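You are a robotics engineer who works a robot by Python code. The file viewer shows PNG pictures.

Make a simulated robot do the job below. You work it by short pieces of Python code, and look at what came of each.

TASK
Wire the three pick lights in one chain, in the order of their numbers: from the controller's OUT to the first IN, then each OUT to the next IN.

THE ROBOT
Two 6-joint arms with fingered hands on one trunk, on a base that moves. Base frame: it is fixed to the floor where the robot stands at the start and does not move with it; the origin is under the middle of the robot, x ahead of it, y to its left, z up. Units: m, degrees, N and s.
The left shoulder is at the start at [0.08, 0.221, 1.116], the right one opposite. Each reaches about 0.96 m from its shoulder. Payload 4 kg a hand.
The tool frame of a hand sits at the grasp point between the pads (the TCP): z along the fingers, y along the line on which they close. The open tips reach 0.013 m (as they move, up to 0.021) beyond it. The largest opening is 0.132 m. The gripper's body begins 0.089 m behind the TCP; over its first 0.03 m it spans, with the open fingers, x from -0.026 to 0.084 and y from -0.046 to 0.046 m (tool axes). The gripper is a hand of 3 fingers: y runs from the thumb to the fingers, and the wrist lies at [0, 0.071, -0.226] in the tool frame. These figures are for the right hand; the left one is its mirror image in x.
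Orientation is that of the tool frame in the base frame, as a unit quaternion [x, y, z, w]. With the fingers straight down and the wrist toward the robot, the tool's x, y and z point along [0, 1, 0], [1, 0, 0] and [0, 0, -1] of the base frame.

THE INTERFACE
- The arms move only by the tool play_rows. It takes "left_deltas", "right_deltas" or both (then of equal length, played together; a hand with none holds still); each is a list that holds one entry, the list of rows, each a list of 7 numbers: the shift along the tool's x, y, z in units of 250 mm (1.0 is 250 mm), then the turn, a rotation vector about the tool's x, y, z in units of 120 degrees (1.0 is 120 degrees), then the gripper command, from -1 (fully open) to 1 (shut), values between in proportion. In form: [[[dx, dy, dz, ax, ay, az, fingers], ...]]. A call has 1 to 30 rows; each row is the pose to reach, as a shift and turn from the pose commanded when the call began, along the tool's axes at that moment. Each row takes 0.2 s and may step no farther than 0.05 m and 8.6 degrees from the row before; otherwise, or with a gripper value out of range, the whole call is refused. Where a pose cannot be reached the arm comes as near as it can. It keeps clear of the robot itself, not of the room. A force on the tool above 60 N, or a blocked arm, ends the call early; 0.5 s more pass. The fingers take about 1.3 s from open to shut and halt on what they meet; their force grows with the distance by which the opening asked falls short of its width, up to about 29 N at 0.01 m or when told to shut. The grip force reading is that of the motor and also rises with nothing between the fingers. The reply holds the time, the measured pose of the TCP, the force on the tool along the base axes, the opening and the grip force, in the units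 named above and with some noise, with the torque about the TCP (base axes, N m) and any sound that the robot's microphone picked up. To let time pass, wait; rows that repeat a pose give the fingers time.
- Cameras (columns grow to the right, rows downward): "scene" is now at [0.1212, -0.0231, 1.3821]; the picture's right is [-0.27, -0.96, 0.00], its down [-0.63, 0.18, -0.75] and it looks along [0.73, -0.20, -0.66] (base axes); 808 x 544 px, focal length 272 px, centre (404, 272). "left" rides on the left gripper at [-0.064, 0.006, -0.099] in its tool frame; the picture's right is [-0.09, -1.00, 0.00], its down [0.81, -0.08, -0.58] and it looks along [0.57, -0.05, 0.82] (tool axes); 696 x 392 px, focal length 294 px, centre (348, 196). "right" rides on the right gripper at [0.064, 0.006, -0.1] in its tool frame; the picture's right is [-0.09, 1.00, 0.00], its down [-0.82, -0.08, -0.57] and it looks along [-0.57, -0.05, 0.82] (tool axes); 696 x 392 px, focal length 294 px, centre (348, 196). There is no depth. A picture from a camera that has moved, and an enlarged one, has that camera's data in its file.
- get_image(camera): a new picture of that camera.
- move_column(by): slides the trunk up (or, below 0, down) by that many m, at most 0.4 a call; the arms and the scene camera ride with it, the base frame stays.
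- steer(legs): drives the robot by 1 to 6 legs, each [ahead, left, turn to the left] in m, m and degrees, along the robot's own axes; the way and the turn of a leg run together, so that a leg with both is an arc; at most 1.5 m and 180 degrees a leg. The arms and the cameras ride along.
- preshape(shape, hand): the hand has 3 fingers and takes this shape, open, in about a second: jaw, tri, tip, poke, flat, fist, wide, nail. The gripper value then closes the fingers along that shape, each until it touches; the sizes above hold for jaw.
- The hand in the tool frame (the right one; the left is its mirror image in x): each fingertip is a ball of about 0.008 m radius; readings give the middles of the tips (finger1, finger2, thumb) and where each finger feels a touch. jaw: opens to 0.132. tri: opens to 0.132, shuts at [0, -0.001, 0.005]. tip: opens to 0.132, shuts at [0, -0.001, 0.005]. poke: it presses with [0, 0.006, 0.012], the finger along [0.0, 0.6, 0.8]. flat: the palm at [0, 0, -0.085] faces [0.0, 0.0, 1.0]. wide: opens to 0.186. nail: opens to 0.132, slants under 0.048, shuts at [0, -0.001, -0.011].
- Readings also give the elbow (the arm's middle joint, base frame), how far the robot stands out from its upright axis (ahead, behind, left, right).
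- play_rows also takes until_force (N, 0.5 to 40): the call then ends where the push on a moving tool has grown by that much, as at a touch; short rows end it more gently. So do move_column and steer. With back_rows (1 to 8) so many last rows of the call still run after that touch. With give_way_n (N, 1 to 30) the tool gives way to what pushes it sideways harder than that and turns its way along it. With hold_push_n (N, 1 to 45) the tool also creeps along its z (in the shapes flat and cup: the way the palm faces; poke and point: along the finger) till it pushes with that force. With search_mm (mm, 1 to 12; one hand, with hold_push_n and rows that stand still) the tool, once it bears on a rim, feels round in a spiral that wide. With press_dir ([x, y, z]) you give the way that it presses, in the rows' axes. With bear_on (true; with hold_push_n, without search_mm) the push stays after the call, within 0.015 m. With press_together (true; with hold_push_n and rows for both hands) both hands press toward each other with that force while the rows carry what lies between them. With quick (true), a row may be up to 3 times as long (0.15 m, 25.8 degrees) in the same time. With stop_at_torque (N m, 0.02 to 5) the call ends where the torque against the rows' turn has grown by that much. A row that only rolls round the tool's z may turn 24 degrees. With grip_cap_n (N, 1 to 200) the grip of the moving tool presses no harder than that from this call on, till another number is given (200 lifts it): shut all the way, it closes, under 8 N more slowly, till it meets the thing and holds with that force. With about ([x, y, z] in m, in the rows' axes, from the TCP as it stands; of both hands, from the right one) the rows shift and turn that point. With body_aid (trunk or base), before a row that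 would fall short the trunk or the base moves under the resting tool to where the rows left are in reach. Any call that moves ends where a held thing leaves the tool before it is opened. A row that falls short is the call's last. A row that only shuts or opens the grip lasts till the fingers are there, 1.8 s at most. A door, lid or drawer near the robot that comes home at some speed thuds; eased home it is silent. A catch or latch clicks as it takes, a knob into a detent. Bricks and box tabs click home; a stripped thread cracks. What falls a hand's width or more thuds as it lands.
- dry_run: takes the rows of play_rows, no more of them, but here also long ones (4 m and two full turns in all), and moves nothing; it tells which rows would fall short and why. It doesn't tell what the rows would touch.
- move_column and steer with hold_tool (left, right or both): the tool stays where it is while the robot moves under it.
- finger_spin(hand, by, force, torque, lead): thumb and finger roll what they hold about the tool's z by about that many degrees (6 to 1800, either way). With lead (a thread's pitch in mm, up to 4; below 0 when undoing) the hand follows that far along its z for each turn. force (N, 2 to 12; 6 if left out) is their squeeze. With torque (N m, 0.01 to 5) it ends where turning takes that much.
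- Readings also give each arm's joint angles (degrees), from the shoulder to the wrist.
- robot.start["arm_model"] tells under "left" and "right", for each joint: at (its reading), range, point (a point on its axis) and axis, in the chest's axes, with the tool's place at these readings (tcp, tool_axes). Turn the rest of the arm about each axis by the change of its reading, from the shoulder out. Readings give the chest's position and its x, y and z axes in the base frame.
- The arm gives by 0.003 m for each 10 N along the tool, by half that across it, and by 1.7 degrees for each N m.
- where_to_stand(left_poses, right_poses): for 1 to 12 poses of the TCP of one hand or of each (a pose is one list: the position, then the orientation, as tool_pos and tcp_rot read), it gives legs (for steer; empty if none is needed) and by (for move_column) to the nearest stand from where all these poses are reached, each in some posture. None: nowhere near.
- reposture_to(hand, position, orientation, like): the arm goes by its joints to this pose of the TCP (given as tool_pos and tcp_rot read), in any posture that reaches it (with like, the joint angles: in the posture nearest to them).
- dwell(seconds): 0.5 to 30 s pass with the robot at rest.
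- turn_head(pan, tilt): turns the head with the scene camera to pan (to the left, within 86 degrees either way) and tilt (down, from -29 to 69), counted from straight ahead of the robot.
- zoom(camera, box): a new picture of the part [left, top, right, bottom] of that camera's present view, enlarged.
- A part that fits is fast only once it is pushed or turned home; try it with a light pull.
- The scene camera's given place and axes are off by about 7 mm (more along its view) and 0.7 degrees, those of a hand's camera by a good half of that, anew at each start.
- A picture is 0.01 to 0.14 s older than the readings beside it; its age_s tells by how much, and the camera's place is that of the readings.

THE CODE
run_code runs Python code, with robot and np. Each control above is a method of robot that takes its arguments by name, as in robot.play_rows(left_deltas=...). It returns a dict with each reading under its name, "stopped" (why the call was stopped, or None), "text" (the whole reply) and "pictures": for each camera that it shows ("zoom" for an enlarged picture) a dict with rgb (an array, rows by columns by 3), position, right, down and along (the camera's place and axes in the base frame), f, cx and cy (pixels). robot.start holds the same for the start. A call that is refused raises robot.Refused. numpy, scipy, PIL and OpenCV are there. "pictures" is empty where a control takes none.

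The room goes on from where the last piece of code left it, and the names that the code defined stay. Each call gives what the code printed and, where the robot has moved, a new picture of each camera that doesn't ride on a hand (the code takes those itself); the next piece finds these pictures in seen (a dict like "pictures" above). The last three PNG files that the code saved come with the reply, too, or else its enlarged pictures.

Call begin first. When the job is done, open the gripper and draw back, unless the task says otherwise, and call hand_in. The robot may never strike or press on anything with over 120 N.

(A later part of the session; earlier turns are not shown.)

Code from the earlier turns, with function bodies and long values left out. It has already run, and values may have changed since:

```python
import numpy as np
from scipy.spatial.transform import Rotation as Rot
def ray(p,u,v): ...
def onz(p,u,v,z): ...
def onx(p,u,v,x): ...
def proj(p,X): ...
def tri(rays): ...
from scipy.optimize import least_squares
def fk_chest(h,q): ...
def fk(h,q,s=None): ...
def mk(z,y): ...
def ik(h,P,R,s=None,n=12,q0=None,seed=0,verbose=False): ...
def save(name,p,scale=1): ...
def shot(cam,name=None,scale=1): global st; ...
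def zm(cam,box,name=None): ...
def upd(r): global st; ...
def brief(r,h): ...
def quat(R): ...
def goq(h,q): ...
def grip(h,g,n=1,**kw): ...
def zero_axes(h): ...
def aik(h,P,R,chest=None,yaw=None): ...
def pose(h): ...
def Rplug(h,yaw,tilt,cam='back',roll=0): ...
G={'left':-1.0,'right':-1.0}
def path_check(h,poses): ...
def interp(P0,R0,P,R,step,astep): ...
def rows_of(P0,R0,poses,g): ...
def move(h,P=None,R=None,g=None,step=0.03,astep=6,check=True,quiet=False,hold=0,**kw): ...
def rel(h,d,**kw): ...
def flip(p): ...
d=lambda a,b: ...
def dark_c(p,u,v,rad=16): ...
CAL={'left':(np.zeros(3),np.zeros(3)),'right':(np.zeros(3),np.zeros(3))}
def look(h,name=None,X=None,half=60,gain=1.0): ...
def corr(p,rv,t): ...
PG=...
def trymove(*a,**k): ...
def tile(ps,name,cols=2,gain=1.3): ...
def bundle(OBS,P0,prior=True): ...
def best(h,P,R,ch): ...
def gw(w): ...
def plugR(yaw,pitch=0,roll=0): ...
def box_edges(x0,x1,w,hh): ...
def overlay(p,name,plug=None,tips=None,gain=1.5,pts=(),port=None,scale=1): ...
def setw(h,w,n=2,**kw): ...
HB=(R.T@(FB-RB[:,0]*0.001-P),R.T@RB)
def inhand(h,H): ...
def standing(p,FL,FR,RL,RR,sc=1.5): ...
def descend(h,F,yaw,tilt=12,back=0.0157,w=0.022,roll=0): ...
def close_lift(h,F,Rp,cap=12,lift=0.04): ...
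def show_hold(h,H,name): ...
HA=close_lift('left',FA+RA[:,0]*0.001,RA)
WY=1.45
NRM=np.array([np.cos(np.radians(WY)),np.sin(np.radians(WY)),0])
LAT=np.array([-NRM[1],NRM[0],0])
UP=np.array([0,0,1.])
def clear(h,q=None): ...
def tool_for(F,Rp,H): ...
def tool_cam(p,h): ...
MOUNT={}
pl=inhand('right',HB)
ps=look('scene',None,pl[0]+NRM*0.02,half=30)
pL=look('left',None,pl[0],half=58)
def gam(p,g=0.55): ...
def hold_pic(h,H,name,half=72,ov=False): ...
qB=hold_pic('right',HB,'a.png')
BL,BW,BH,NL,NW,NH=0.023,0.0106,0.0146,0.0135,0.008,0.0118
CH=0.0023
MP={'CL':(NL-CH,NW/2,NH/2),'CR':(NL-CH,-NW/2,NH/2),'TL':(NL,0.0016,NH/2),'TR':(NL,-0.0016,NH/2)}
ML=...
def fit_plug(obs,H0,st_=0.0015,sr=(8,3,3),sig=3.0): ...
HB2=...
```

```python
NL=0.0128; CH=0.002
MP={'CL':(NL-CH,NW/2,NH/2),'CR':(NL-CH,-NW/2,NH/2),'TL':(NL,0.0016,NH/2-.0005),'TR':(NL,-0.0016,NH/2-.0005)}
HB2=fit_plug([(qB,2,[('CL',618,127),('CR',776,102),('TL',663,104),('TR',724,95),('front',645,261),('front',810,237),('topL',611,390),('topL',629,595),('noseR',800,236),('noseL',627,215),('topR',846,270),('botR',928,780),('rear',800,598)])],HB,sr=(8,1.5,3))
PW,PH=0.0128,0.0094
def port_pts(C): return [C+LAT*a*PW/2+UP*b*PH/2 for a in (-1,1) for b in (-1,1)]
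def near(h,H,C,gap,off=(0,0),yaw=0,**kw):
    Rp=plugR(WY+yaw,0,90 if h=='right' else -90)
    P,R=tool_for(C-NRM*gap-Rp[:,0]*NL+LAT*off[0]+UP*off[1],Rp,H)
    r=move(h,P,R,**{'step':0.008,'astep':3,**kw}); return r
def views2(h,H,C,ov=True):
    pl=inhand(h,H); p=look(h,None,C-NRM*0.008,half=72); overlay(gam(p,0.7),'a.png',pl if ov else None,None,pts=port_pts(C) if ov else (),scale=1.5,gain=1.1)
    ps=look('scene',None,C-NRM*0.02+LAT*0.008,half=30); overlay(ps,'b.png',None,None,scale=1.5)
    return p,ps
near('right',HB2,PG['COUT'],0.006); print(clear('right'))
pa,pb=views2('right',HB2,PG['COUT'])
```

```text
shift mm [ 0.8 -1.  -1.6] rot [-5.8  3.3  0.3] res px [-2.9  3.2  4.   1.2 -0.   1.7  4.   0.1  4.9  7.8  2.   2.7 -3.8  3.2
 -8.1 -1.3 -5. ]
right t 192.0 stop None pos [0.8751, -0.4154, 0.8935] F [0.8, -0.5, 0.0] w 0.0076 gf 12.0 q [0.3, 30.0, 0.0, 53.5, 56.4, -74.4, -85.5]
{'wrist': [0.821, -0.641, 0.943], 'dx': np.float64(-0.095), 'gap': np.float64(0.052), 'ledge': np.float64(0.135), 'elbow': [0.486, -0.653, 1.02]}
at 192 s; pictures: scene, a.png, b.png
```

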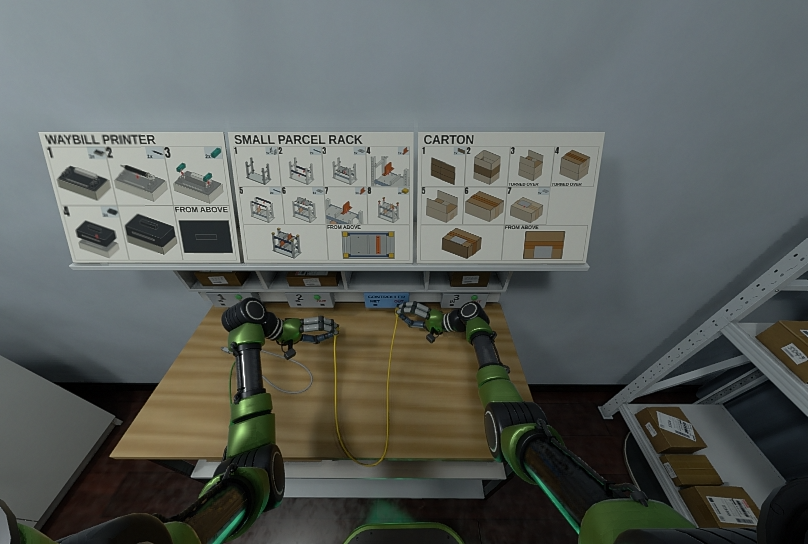

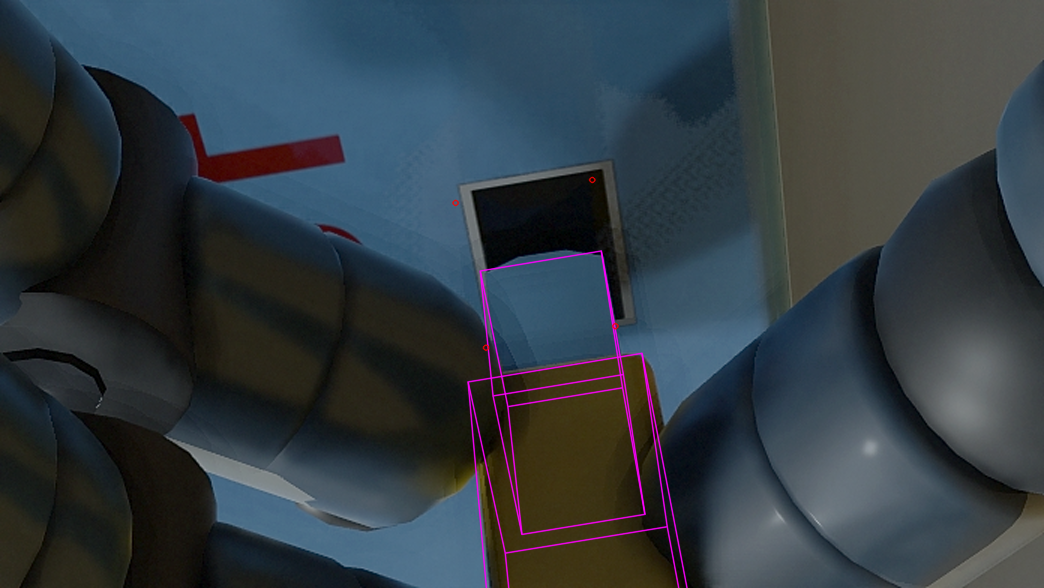

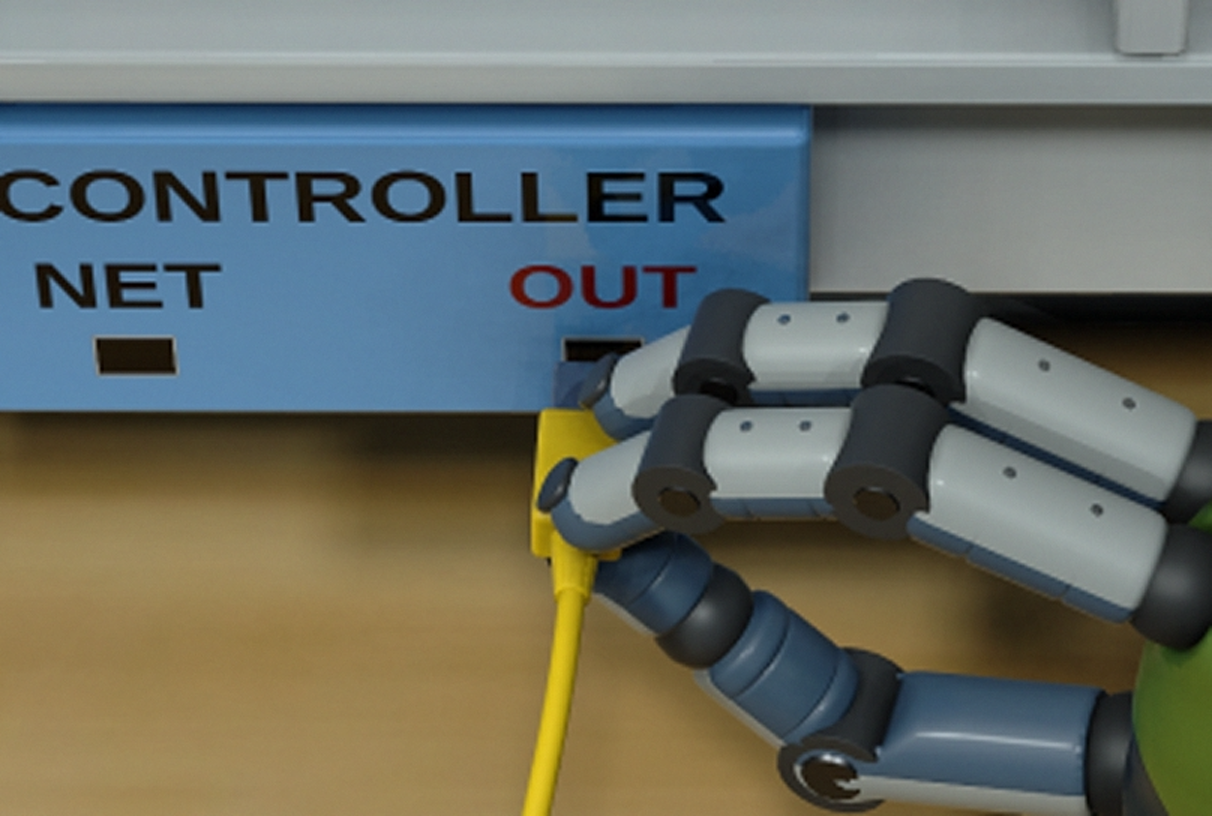

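```python
def force(h,s=0.6):
    r=upd(robot.dwell(seconds=s)); return np.array(r[h+'_mean force'])
def nudge(h,d,step=0.001,**kw):
    """relative shift from the commanded pose, in world axes"""
    P,R=pose(h); d=np.array(d,float); n=max(1,int(np.ceil(np.linalg.norm(d)/step)))
    rows=[[*map(float,R.T@d*k/n/0.25),0,0,0,float(G[h])] for k in range(1,n+1)]
    r=upd(robot.play_rows(**{h+'_deltas':[rows]},**kw)); return r
def depth(h,H,C):
    F,R=inhand(h,H); t=F+R[:,0]*NL-C; return np.round(np.array([t@NRM,t@LAT,t@UP])*1000,1)
def rep(r,h,H,C):
    print('stop:',(r['stopped'] or '')[:60],'| tip in/left/up mm',depth(h,H,C),'F',r[h+'_wrist_force'],'T',r[h+'_ft_torque'],'w',r[h+'_gripper_width'],r.get(h+'_touch'),[l for l in r['text'].split('\n') if 'sound' in l or 'click' in l or 'heard' in l])
C=PG['COUT']
r=nudge('right',-LAT*0.0017-UP*0.0008+NRM*0.002); rep(r,'right',HB2,C)
print(force('right'))
r=nudge('right',NRM*0.011,until_force=4); rep(r,'right',HB2,C)
print(force('right'))
pa,pb=views2('right',HB2,C,ov=False)
```

```text
stop:  | tip in/left/up mm [-5.5  0.8  0.6] F [0.2, -1.0, 0.4] T [-0.01, -0.02, -0.02] w 0.0076 [[0.0097, 0.0053, 0.0045], [-0.0106, 0.0049, 0.0061], [-0.0002, -0.0072, 0.004]] []
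[ 0.12 -0.19  0.17]
stop: stopped in row 8 (right hand): the force on the tool changed | tip in/left/up mm [ 0.2 -2.1  0.4] F [-0.4, -0.7, -0.2] T [0.0, -0.02, -0.04] w 0.0076 [[0.0101, 0.0051, 0.0047], [-0.0114, 0.005, 0.0068], [0.0005, -0.0061, 0.0042]] []
[-0.41 -0.87  0.28]
at 196 s; pictures: scene, a.png, b.png
```

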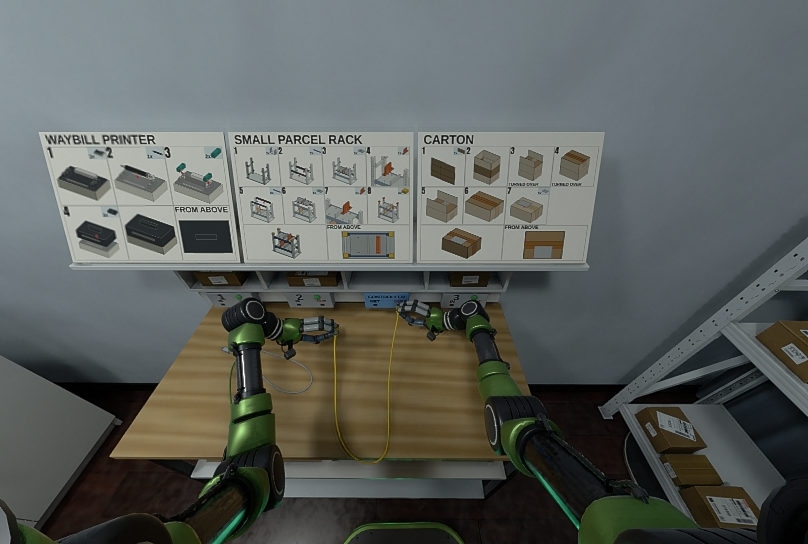

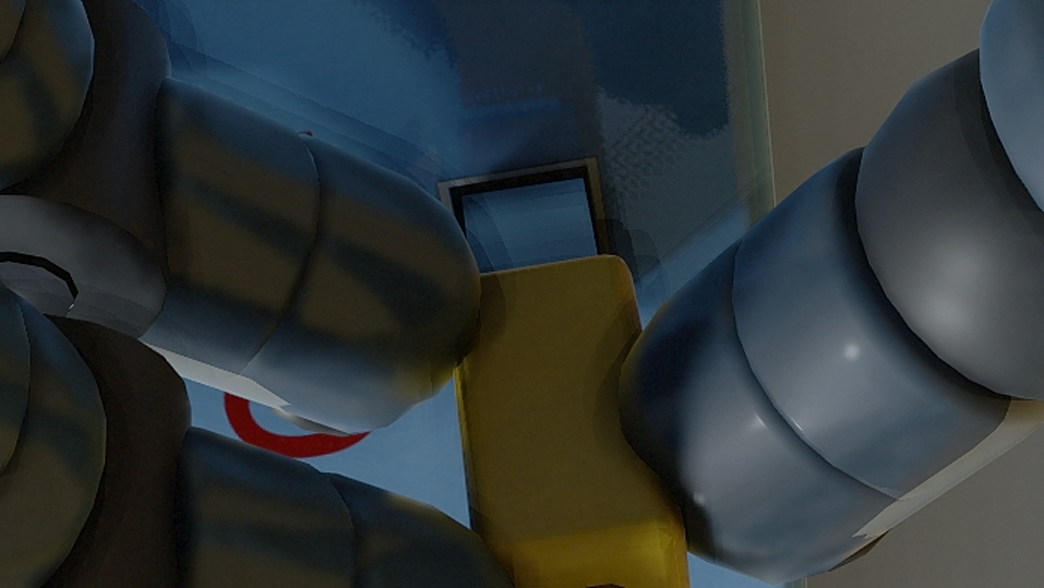

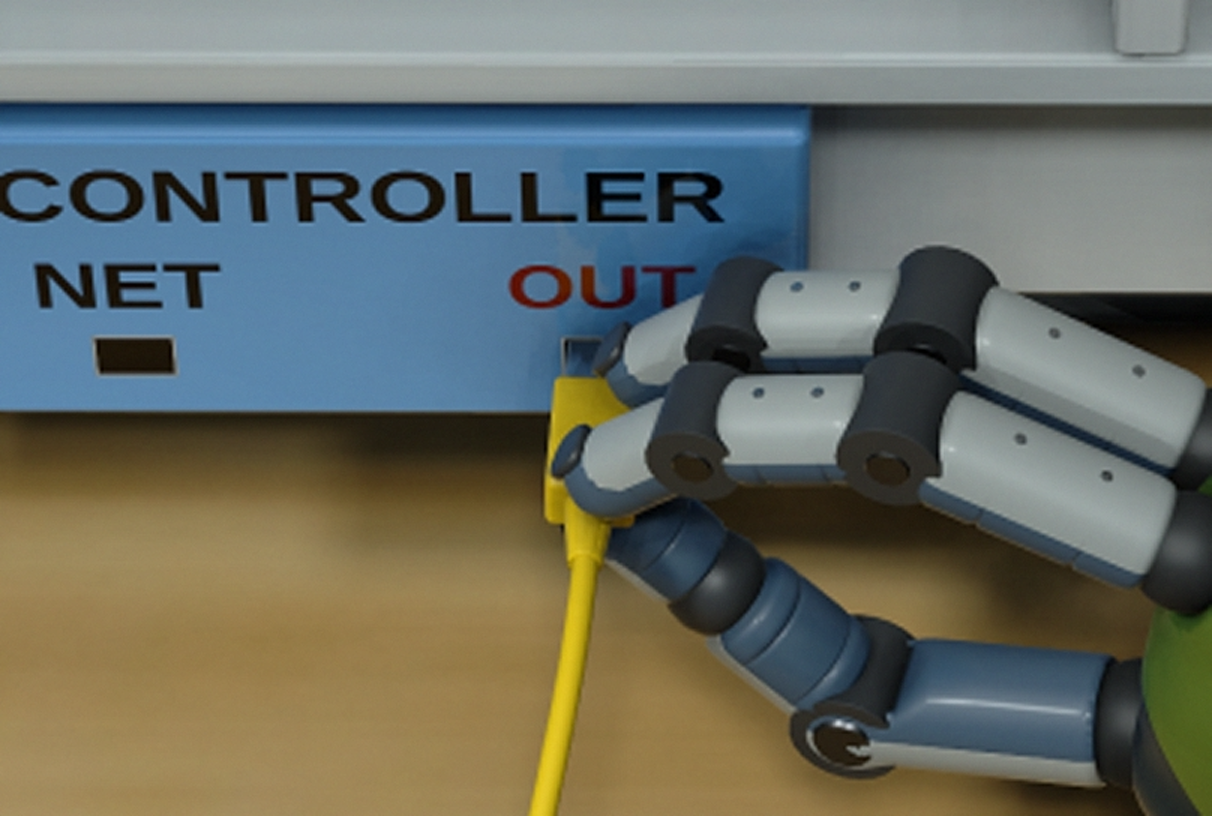

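```python
r=nudge('right',NRM*0.007-LAT*0.0003,step=0.0007,until_force=8); rep(r,'right',HB2,C)
print(force('right'))
pa,pb=views2('right',HB2,C,ov=False)
```

```text
stop:  | tip in/left/up mm [ 4.3 -1.8 -1.7] F [-7.1, -1.9, 1.9] T [0.0, -0.03, 0.02] w 0.0083 [[0.0112, 0.005, 0.0053], [-0.0106, 0.0056, 0.0052], [-0.0008, -0.0057, 0.0042]] []
[-7.94 -1.5   1.15]
at 199 s; pictures: scene, a.png, b.png
```

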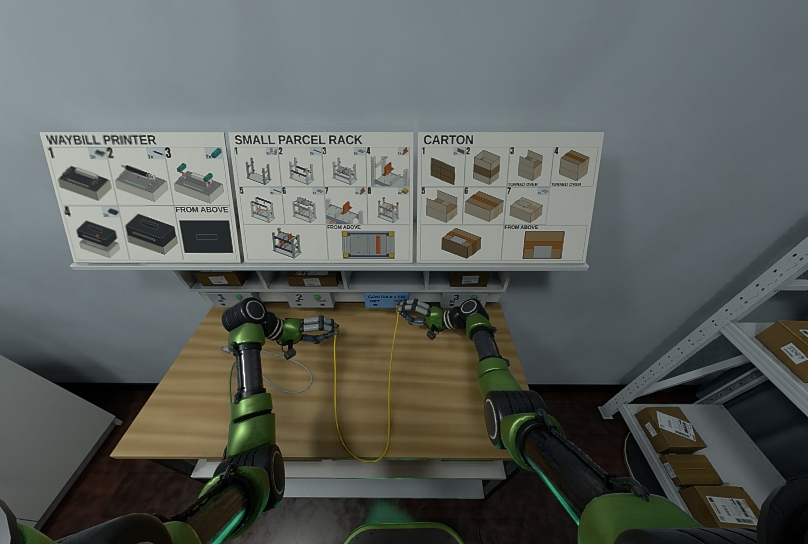

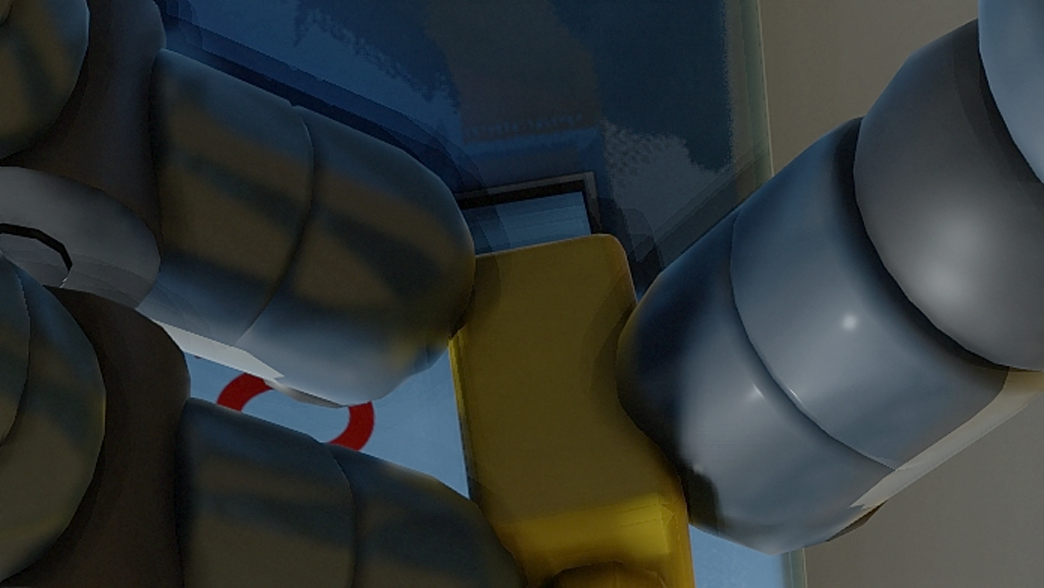

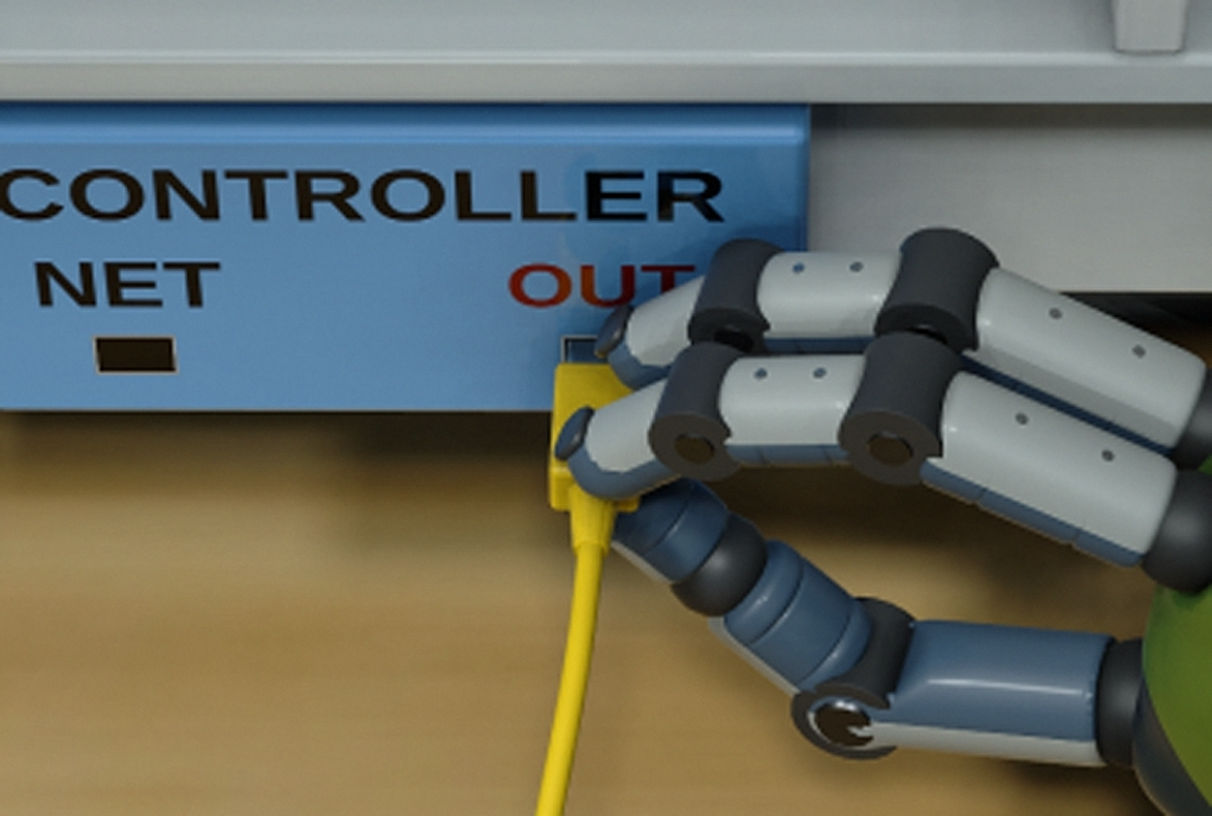

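```python
r=nudge('right',-NRM*0.0015+UP*0.0002-LAT*0.0003); rep(r,'right',HB2,C); print(force('right'))
r=setw('right',0.016); rep(r,'right',HB2,C); print(force('right'))
r=nudge('right',-NRM*0.0052); rep(r,'right',HB2,C)
pa=look('right',None,C-NRM*0.012,half=90); overlay(gam(pa,0.7),'c.png',None,None,scale=1.5,gain=1.1)
G['right']=1.0; r=grip('right',1.0,2,grip_cap_n=14); rep(r,'right',HB2,C); print(r['right_fingertips'],force('right'))
pa=look('right',None,C-NRM*0.012,half=90); overlay(gam(pa,0.7),'a.png',None,None,scale=1.5,gain=1.1)
```

```text
stop:  | tip in/left/up mm [ 4.2 -1.9 -1.4] F [-5.0, -1.8, -0.5] T [-0.01, 0.0, 0.01] w 0.0083 [[0.011, 0.0054, 0.0049], [-0.0111, 0.0067, 0.0064], [-0.0009, -0.0059, 0.0037]] []
[-4.54 -1.58 -0.41]
stop:  | tip in/left/up mm [ 4.3 -1.6 -1.4] F [-0.1, 0.5, 0.3] T [0.0, 0.03, 0.01] w 0.0158 None []
[0.05 0.15 0.16]
stop:  | tip in/left/up mm [ 1.6 -2.3  0.6] F [-0.8, 0.6, -0.8] T [-0.04, 0.04, 0.0] w 0.0159 None []
stop:  | tip in/left/up mm [ 1.6 -2.2  1.1] F [-1.8, -0.4, -0.6] T [0.02, -0.02, 0.01] w 0.0085 [[0.0084, 0.0047, 0.0052], [-0.0106, 0.006, 0.0058], [-0.0005, -0.0059, 0.0047]] []
[[0.0118, 0.0083, 0.0049], [-0.012, 0.0122, 0.0062], [-0.0001, -0.0133, 0.0035]] [-1.12 -0.71 -0.13]
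at 207 s; pictures: scene, c.png, a.png
```

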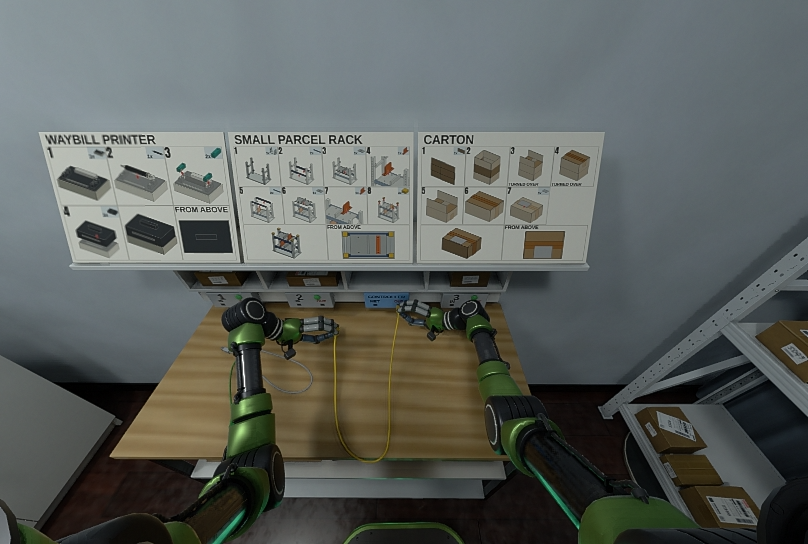

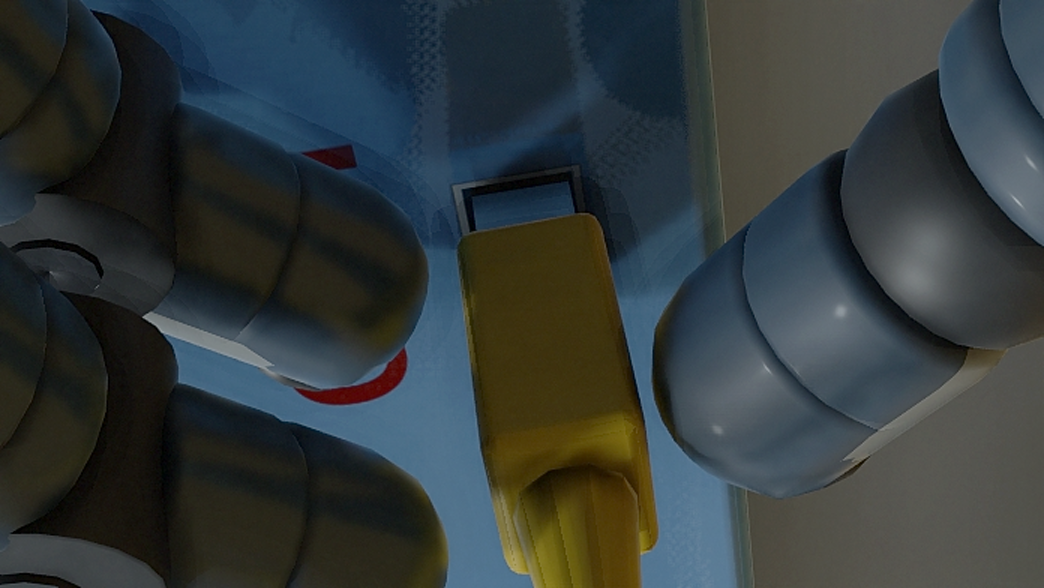

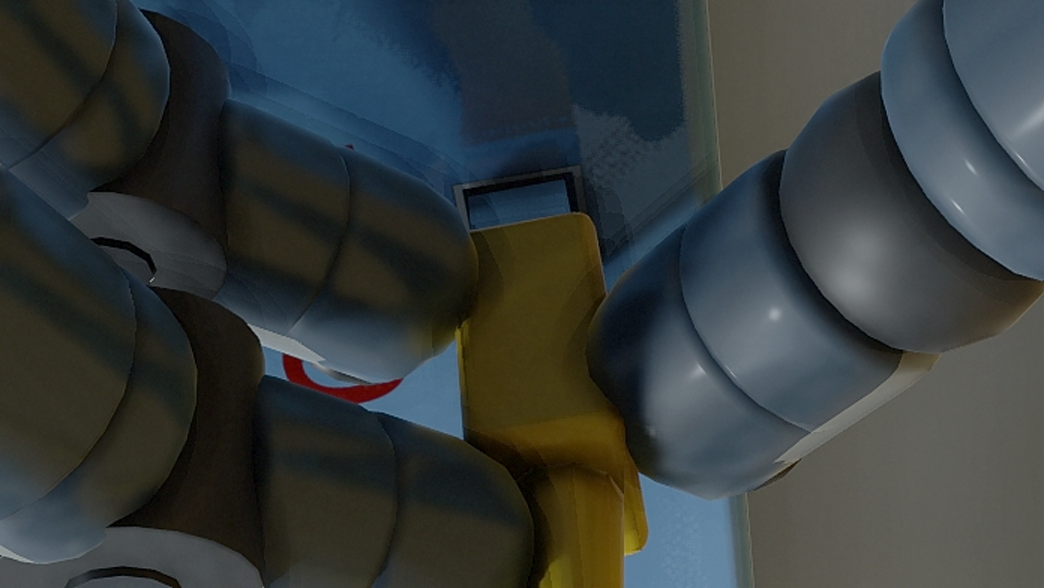

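```python
r=nudge('right',NRM*0.009,step=0.0007,until_force=15); rep(r,'right',HB2,C)
print(r['text'].split('head pan')[1]); print(force('right'))
pa=look('right',None,C-NRM*0.012,half=90); overlay(gam(pa,0.7),'a.png',None,None,scale=1.5,gain=1.1); print(clear('right'))
```

```text
stop:  | tip in/left/up mm [ 5.7 -2.1 -0.6] F [-10.1, -1.7, 1.6] T [0.07, -0.08, 0.05] w 0.0092 [[0.0079, 0.0047, 0.0047], [-0.0117, 0.0071, 0.0057], [0.0001, -0.0055, 0.0045]] ['heard: snap']
, tilt: [-0.1, 42.1]
heard: snap
[-10.28  -1.31   0.64]
{'wrist': [0.835, -0.644, 0.944], 'dx': np.float64(-0.08), 'gap': np.float64(0.036), 'ledge': np.float64(0.134), 'elbow': [0.504, -0.653, 1.038]}
at 210 s; pictures: scene, a.png
```

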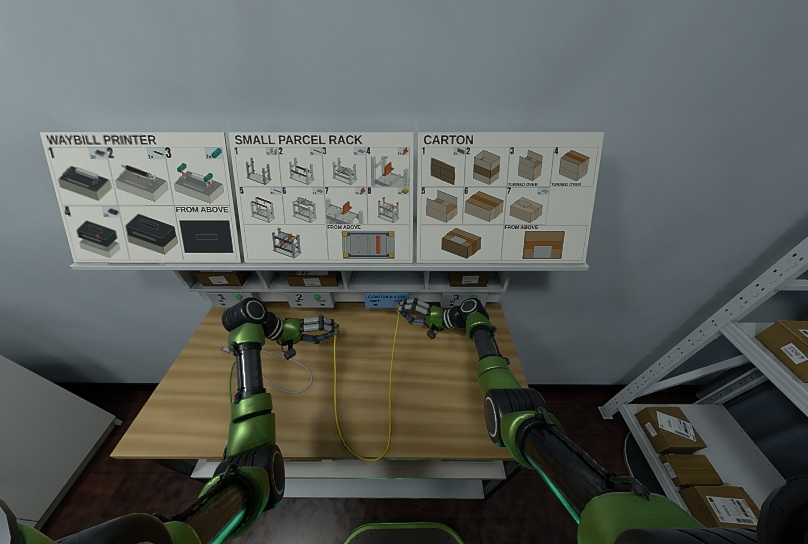

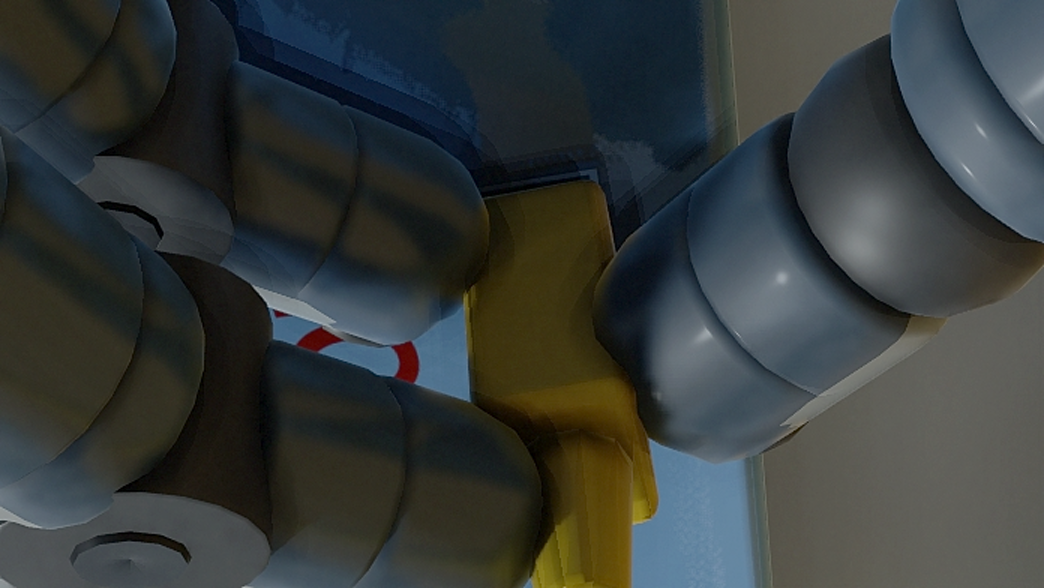

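```python
for i in range(8):
    r=nudge('right',-NRM*0.001); f=force('right',0.5); print(depth('right',HB2,C),f,[l for l in r['text'].split('\n') if 'heard' in l])
    if f@NRM>2.5: break
pa=look('right',None,C-NRM*0.012,half=90); overlay(gam(pa,0.7),'b.png',None,None,scale=1.5,gain=1.1)
r=setw('right',0.02); rep(r,'right',HB2,C)
pa=look('right',None,C-NRM*0.012,half=90); overlay(gam(pa,0.7),'a.png',None,None,scale=1.5,gain=1.1)
```

```text
[ 5.7 -2.2 -0.5] [-8.27 -1.36  1.4 ] []
[ 5.6 -2.4 -0.5] [-5.48 -1.02  1.21] []
[ 5.4 -2.2 -0.4] [-2.41 -0.93  0.26] []
[ 5.8 -1.3  0.5] [-1.82 -0.25  0.51] []
[ 5.5 -1.5  0.9] [1.56 0.21 0.74] []
[ 4.6 -2.   0.4] [4.63 0.08 0.04] []
stop:  | tip in/left/up mm [ 2.9 -0.7 -0.6] F [0.0, 0.7, -0.2] T [0.0, 0.02, -0.03] w 0.0206 None []
at 218 s; pictures: scene, b.png, a.png
```

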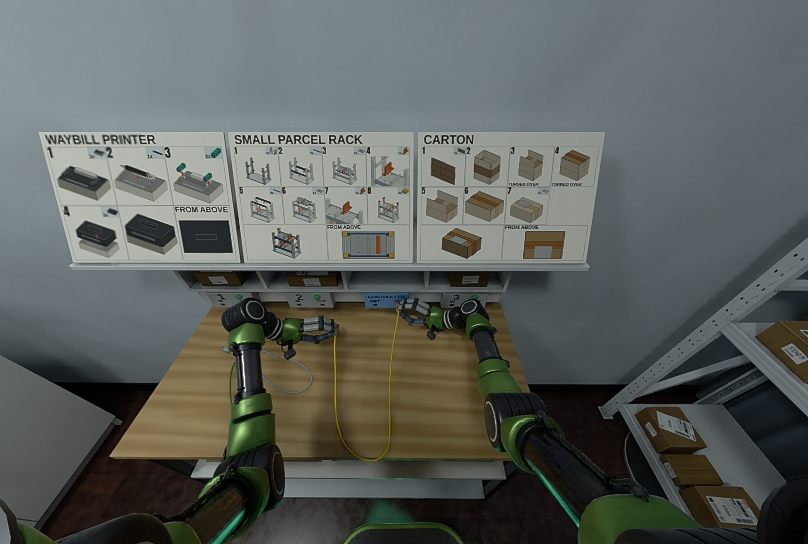

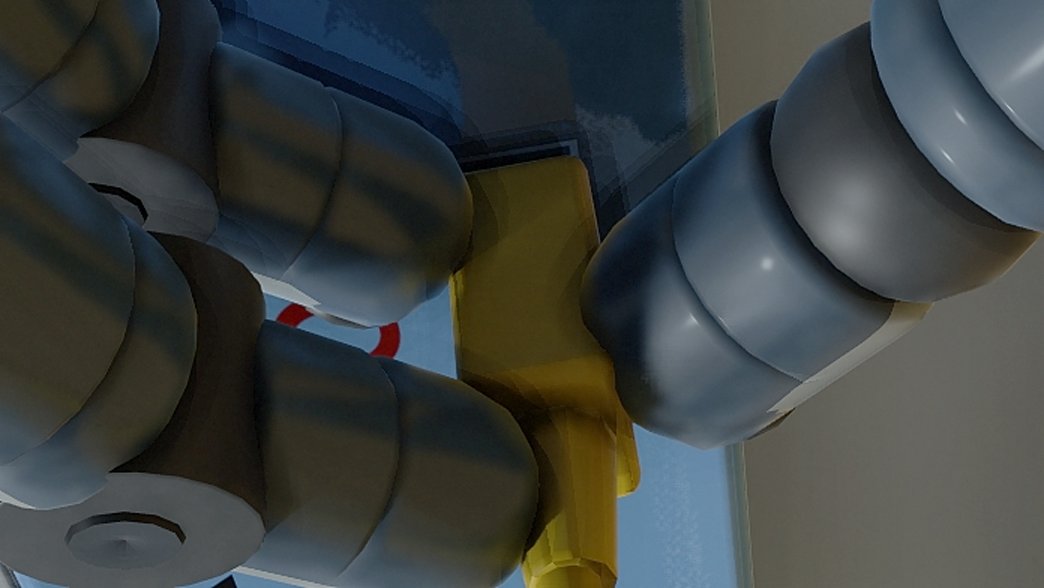

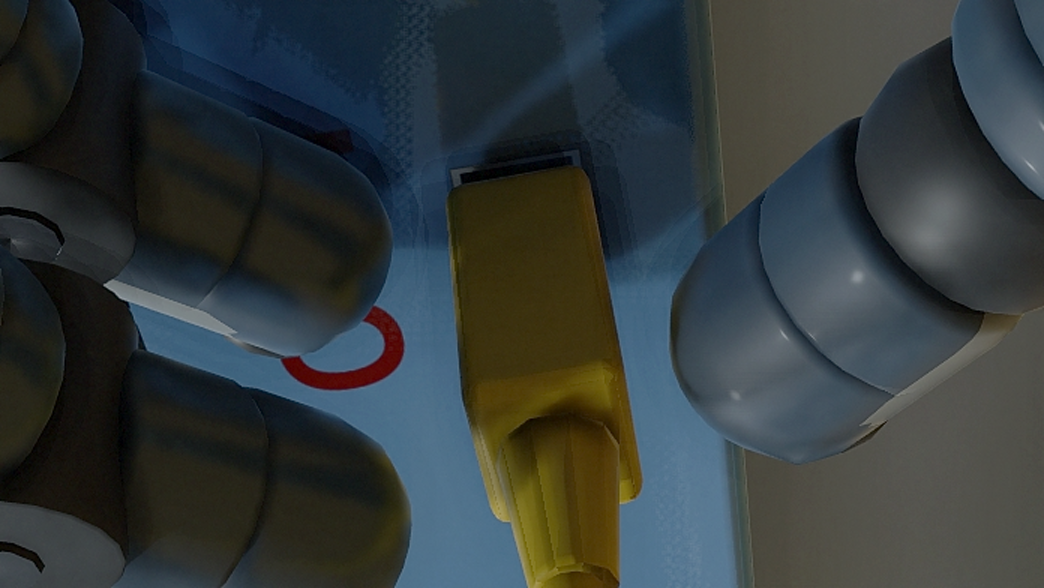

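```python
P,R=pose('right')
move('right',P-R[:,2]*0.04-NRM*0.005,R,step=0.01)
pa=look('right',None,C-NRM*0.012,half=60); overlay(gam(pa,0.7),'a.png',None,None,scale=1.5,gain=1.1)
move('right',[0.72,-0.60,0.98],Rplug('right',0,20,roll=30),step=0.025)
move('left',[0.78,-0.12,0.92],Rplug('left',WY,14,roll=-85),step=0.02,astep=5)
r=upd(robot.steer(legs=[[0.0,0.30,0]],hold_tool='left')); print(r['stopped'],r['robot x, y, heading']); brief(r,'left'); brief(r,'right')
```

```text
right t 219.4 stop None pos [0.8708, -0.4558, 0.8889] F [0.1, -1.2, -0.4] w 0.0206 gf 0.1 q [4.5, 29.5, 0.0, 53.3, 56.6, -77.6, -88.5]
Traceback (most recent call last):
  File "code53", line 5, in <module>
    move('right',[0.72,-0.60,0.98],Rplug('right',0,20,roll=30),step=0.025)
    ~~~~^^^^^^^^^^^^^^^^^^^^^^^^^^^^^^^^^^^^^^^^^^^^^^^^^^^^^^^^^^^^^^^^^^
  File "code16", line 23, in move
    if w<0.5 or j>35: raise RuntimeError(f'path margin {w} jump {j} q {q}')
                      ^^^^^^^^^^^^^^^^^^^^^^^^^^^^^^^^^^^^^^^^^^^^^^^^^^^^^
RuntimeError: path margin -7.1 jump 10.200000000000003 q [  -0.2   13.2    0.   124.9  -14.4 -122.1  -85.3]
at 219 s; pictures: scene, a.png
```

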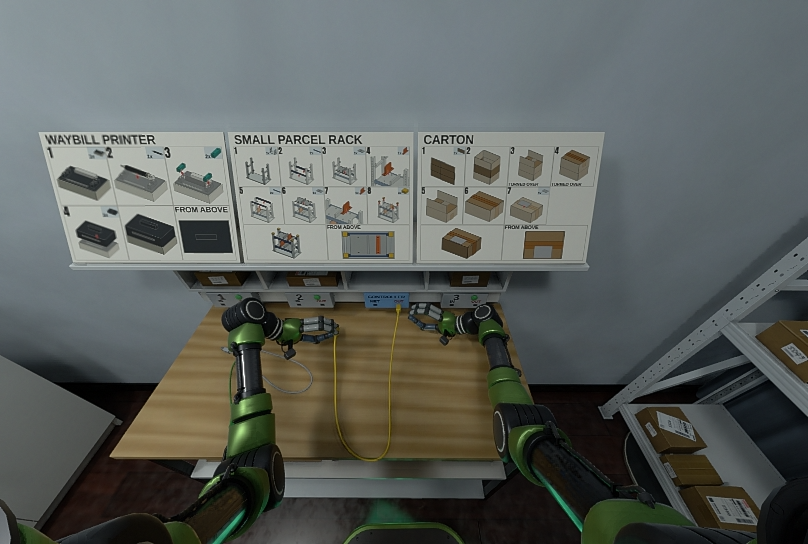

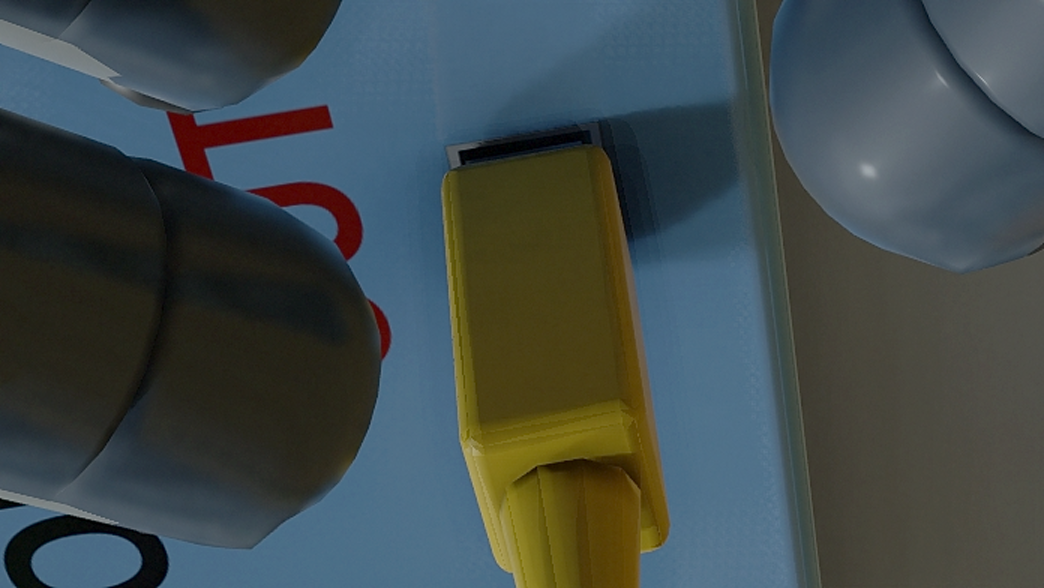

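```python
move('right',[0.70,-0.62,0.97],Rplug('right',10,35,roll=45),step=0.025)
move('left',[0.78,-0.12,0.92],Rplug('left',WY,14,roll=-85),step=0.02,astep=5)
r=upd(robot.steer(legs=[[0.0,0.30,0]],hold_tool='left')); print(r['stopped'],r['robot x, y, heading']); brief(r,'left'); brief(r,'right')
```

```text
right t 222.1 stop None pos [0.7013, -0.6206, 0.9711] F [0.9, 0.3, -0.9] w 0.0207 gf 0.0 q [13.6, 1.3, 0.0, 130.4, 9.3, -106.6, -82.5]
left t 223.9 stop None pos [0.7791, -0.1193, 0.9217] F [0.7, -1.1, -0.2] w 0.0094 gf 12.2 q [31.0, 29.3, 0.0, 66.3, 44.7, -105.3, -99.4]
None [0.1638, -0.1408, 2.3]
left t 230.6 stop None pos [0.7794, -0.1211, 0.9214] F [0.0, -0.8, -0.7] w 0.0085 gf 12.5 q [-1.2, 16.1, 0.0, 86.1, 43.3, -87.9, -72.1]
right t 230.6 stop None pos [0.6899, -0.3208, 0.9716] F [0.1, 0.0, -0.4] w 0.0207 gf 0.1 q [13.6, 1.4, 0.0, 130.4, 9.3, -106.6, -82.5]
at 231 s; pictures: scene
```

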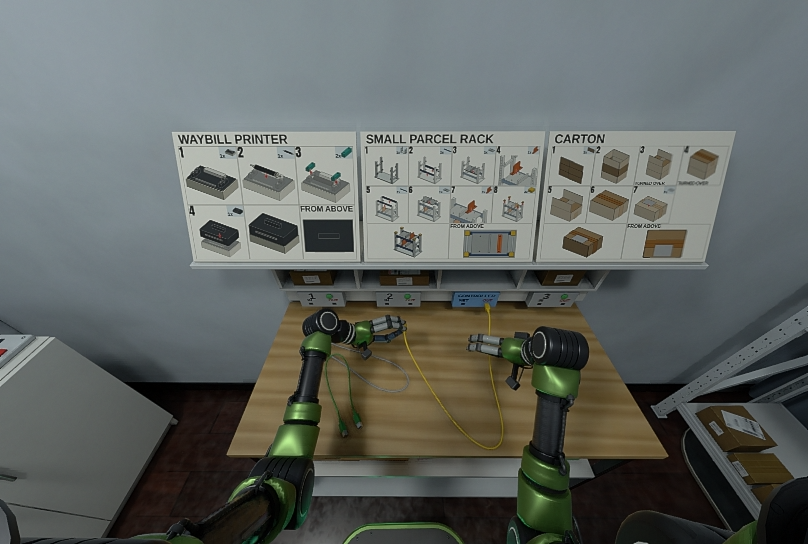

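```python
move('right',[0.70,-0.36,1.0],Rplug('right',15,40,roll=45),step=0.025)
move('left',[0.80,-0.10,0.91],Rplug('left',WY,13,roll=-88),step=0.02,astep=5)
r=upd(robot.steer(legs=[[0.02,0.15,-0.5]])); print(r['stopped'],r['robot x, y, heading']); brief(r,'left')
r=upd(robot.steer(legs=[[0.0,0.14,0]])); print(r['stopped'],r['robot x, y, heading']); brief(r,'left'); print(force('left'))
qA=hold_pic('left',HA,'a.png',half=80)
```

```text
right t 232.0 stop None pos [0.6998, -0.3603, 1.001] F [1.8, 0.2, -0.2] w 0.0207 gf 0.0 q [20.4, 5.4, 0.0, 130.1, 14.2, -108.1, -87.8]
left t 233.0 stop None pos [0.8, -0.0982, 0.9095] F [-1.2, -0.2, 0.2] w 0.0084 gf 11.8 q [1.8, 19.9, 0.0, 76.9, 47.0, -86.7, -78.4]
None [0.1773, 0.009, 1.4]
left t 234.8 stop None pos [0.8143, 0.0462, 0.9088] F [0.3, 0.4, -0.3] w 0.0084 gf 12.3 q [1.8, 19.9, 0.0, 76.7, 47.2, -86.5, -78.4]
None [0.1756, 0.1472, 1.5]
left t 236.7 stop None pos [0.8107, 0.1851, 0.9085] F [-0.5, -0.8, 0.1] w 0.0084 gf 12.5 q [1.8, 19.9, 0.0, 76.8, 47.2, -86.5, -78.5]
[-0.15 -0.13 -0.04]
at 237 s; pictures: scene, a.png
```

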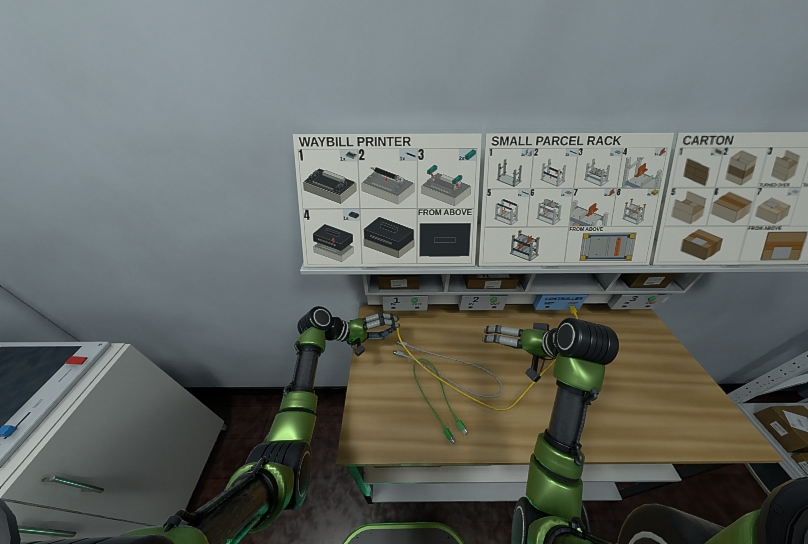

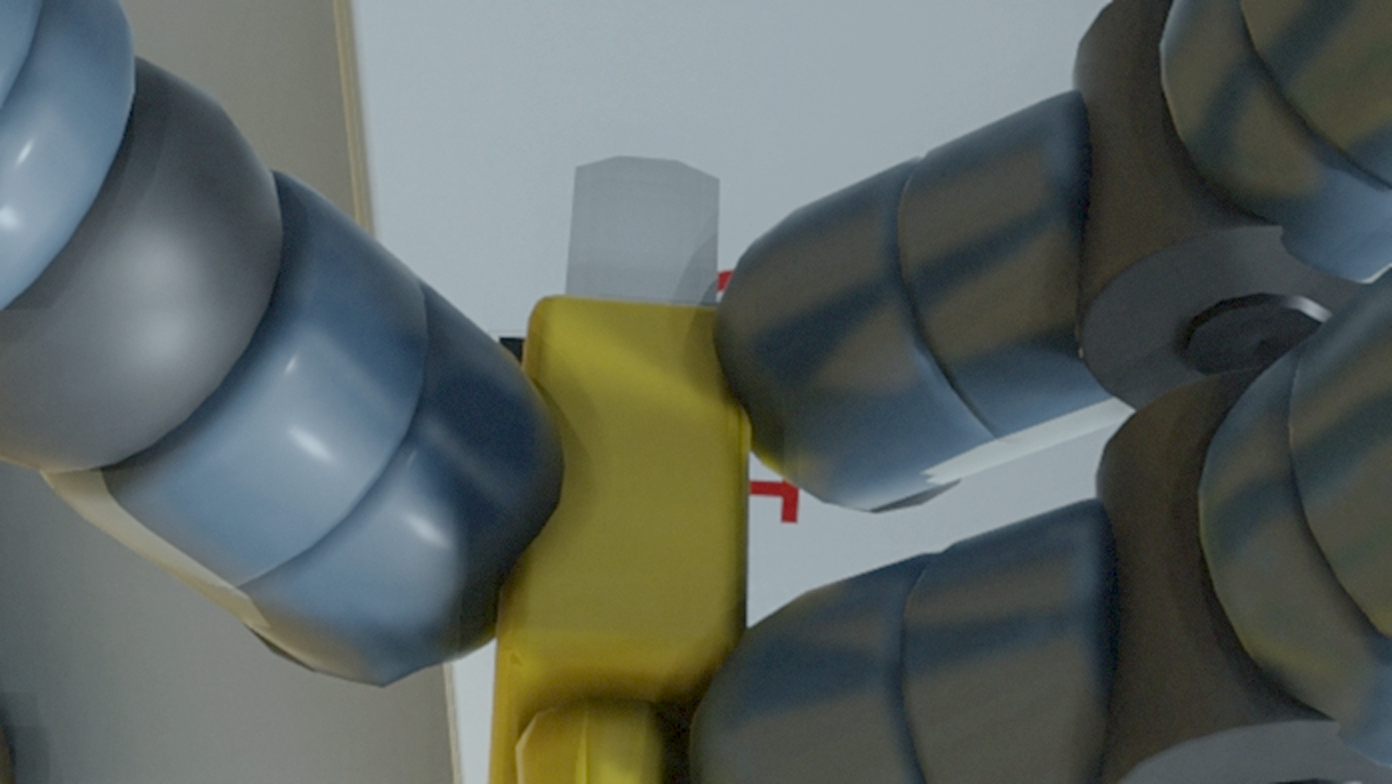

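```python
HA2=fit_plug([(qA,2,[('CL',576,167),('CR',720,179),('TL',618,155),('TR',677,160),('front',552,296),('front',712,307),('topR',748,450),('topR',746,620),('noseR',718,265),('noseL',567,290),('topL',529,328),('botL',490,780)])],HA,sr=(8,1.5,3))
C=PG['1IN'].copy()
near('left',HA2,C,0.03); print(clear('left'))
near('left',HA2,C,0.011); print(clear('left'))
def views2(h,H,C,ov=True):
    pl=inhand(h,H); p=look(h,None,C-NRM*0.008,half=72); overlay(gam(p,0.7),'a.png',pl if ov else None,None,pts=port_pts(C) if ov else (),scale=1.5,gain=1.1)
    ps=look('scene',None,C-NRM*0.02+LAT*0.008,half=30); overlay(ps,'b.png',None,None,scale=1.5)
    return p,ps
PW,PH=0.0127,0.0088
pa,pb=views2('left',HA2,C)
```

```text
shift mm [0.8 3.1 1.2] rot [ 3.9 -0.7  3.2] res px [-4.4  0.2  2.9  2.1 -0.3 -0.4  0.5  0.1  2.5 -0.8 -2.3 -0.8 -3.8  5.3
  4.9  1.5]
left t 238.6 stop None pos [0.8364, 0.1975, 0.8945] F [-0.1, 0.2, -0.1] w 0.0084 gf 12.0 q [3.9, 25.8, 0.0, 61.1, 54.5, -81.0, -90.5]
{'wrist': [0.782, 0.421, 0.949], 'dx': np.float64(-0.106), 'gap': np.float64(0.064), 'ledge': np.float64(0.129), 'elbow': [0.444, 0.389, 1.005]}
left t 240.2 stop None pos [0.8567, 0.1989, 0.8932] F [-0.2, 0.3, 0.1] w 0.0078 gf 12.2 q [3.8, 30.0, 0.0, 54.2, 54.8, -79.3, -92.6]
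{'wrist': [0.802, 0.422, 0.948], 'dx': np.float64(-0.087), 'gap': np.float64(0.043), 'ledge': np.float64(0.13), 'elbow': [0.467, 0.39, 1.021]}
at 240 s; pictures: scene, a.png, b.png
```

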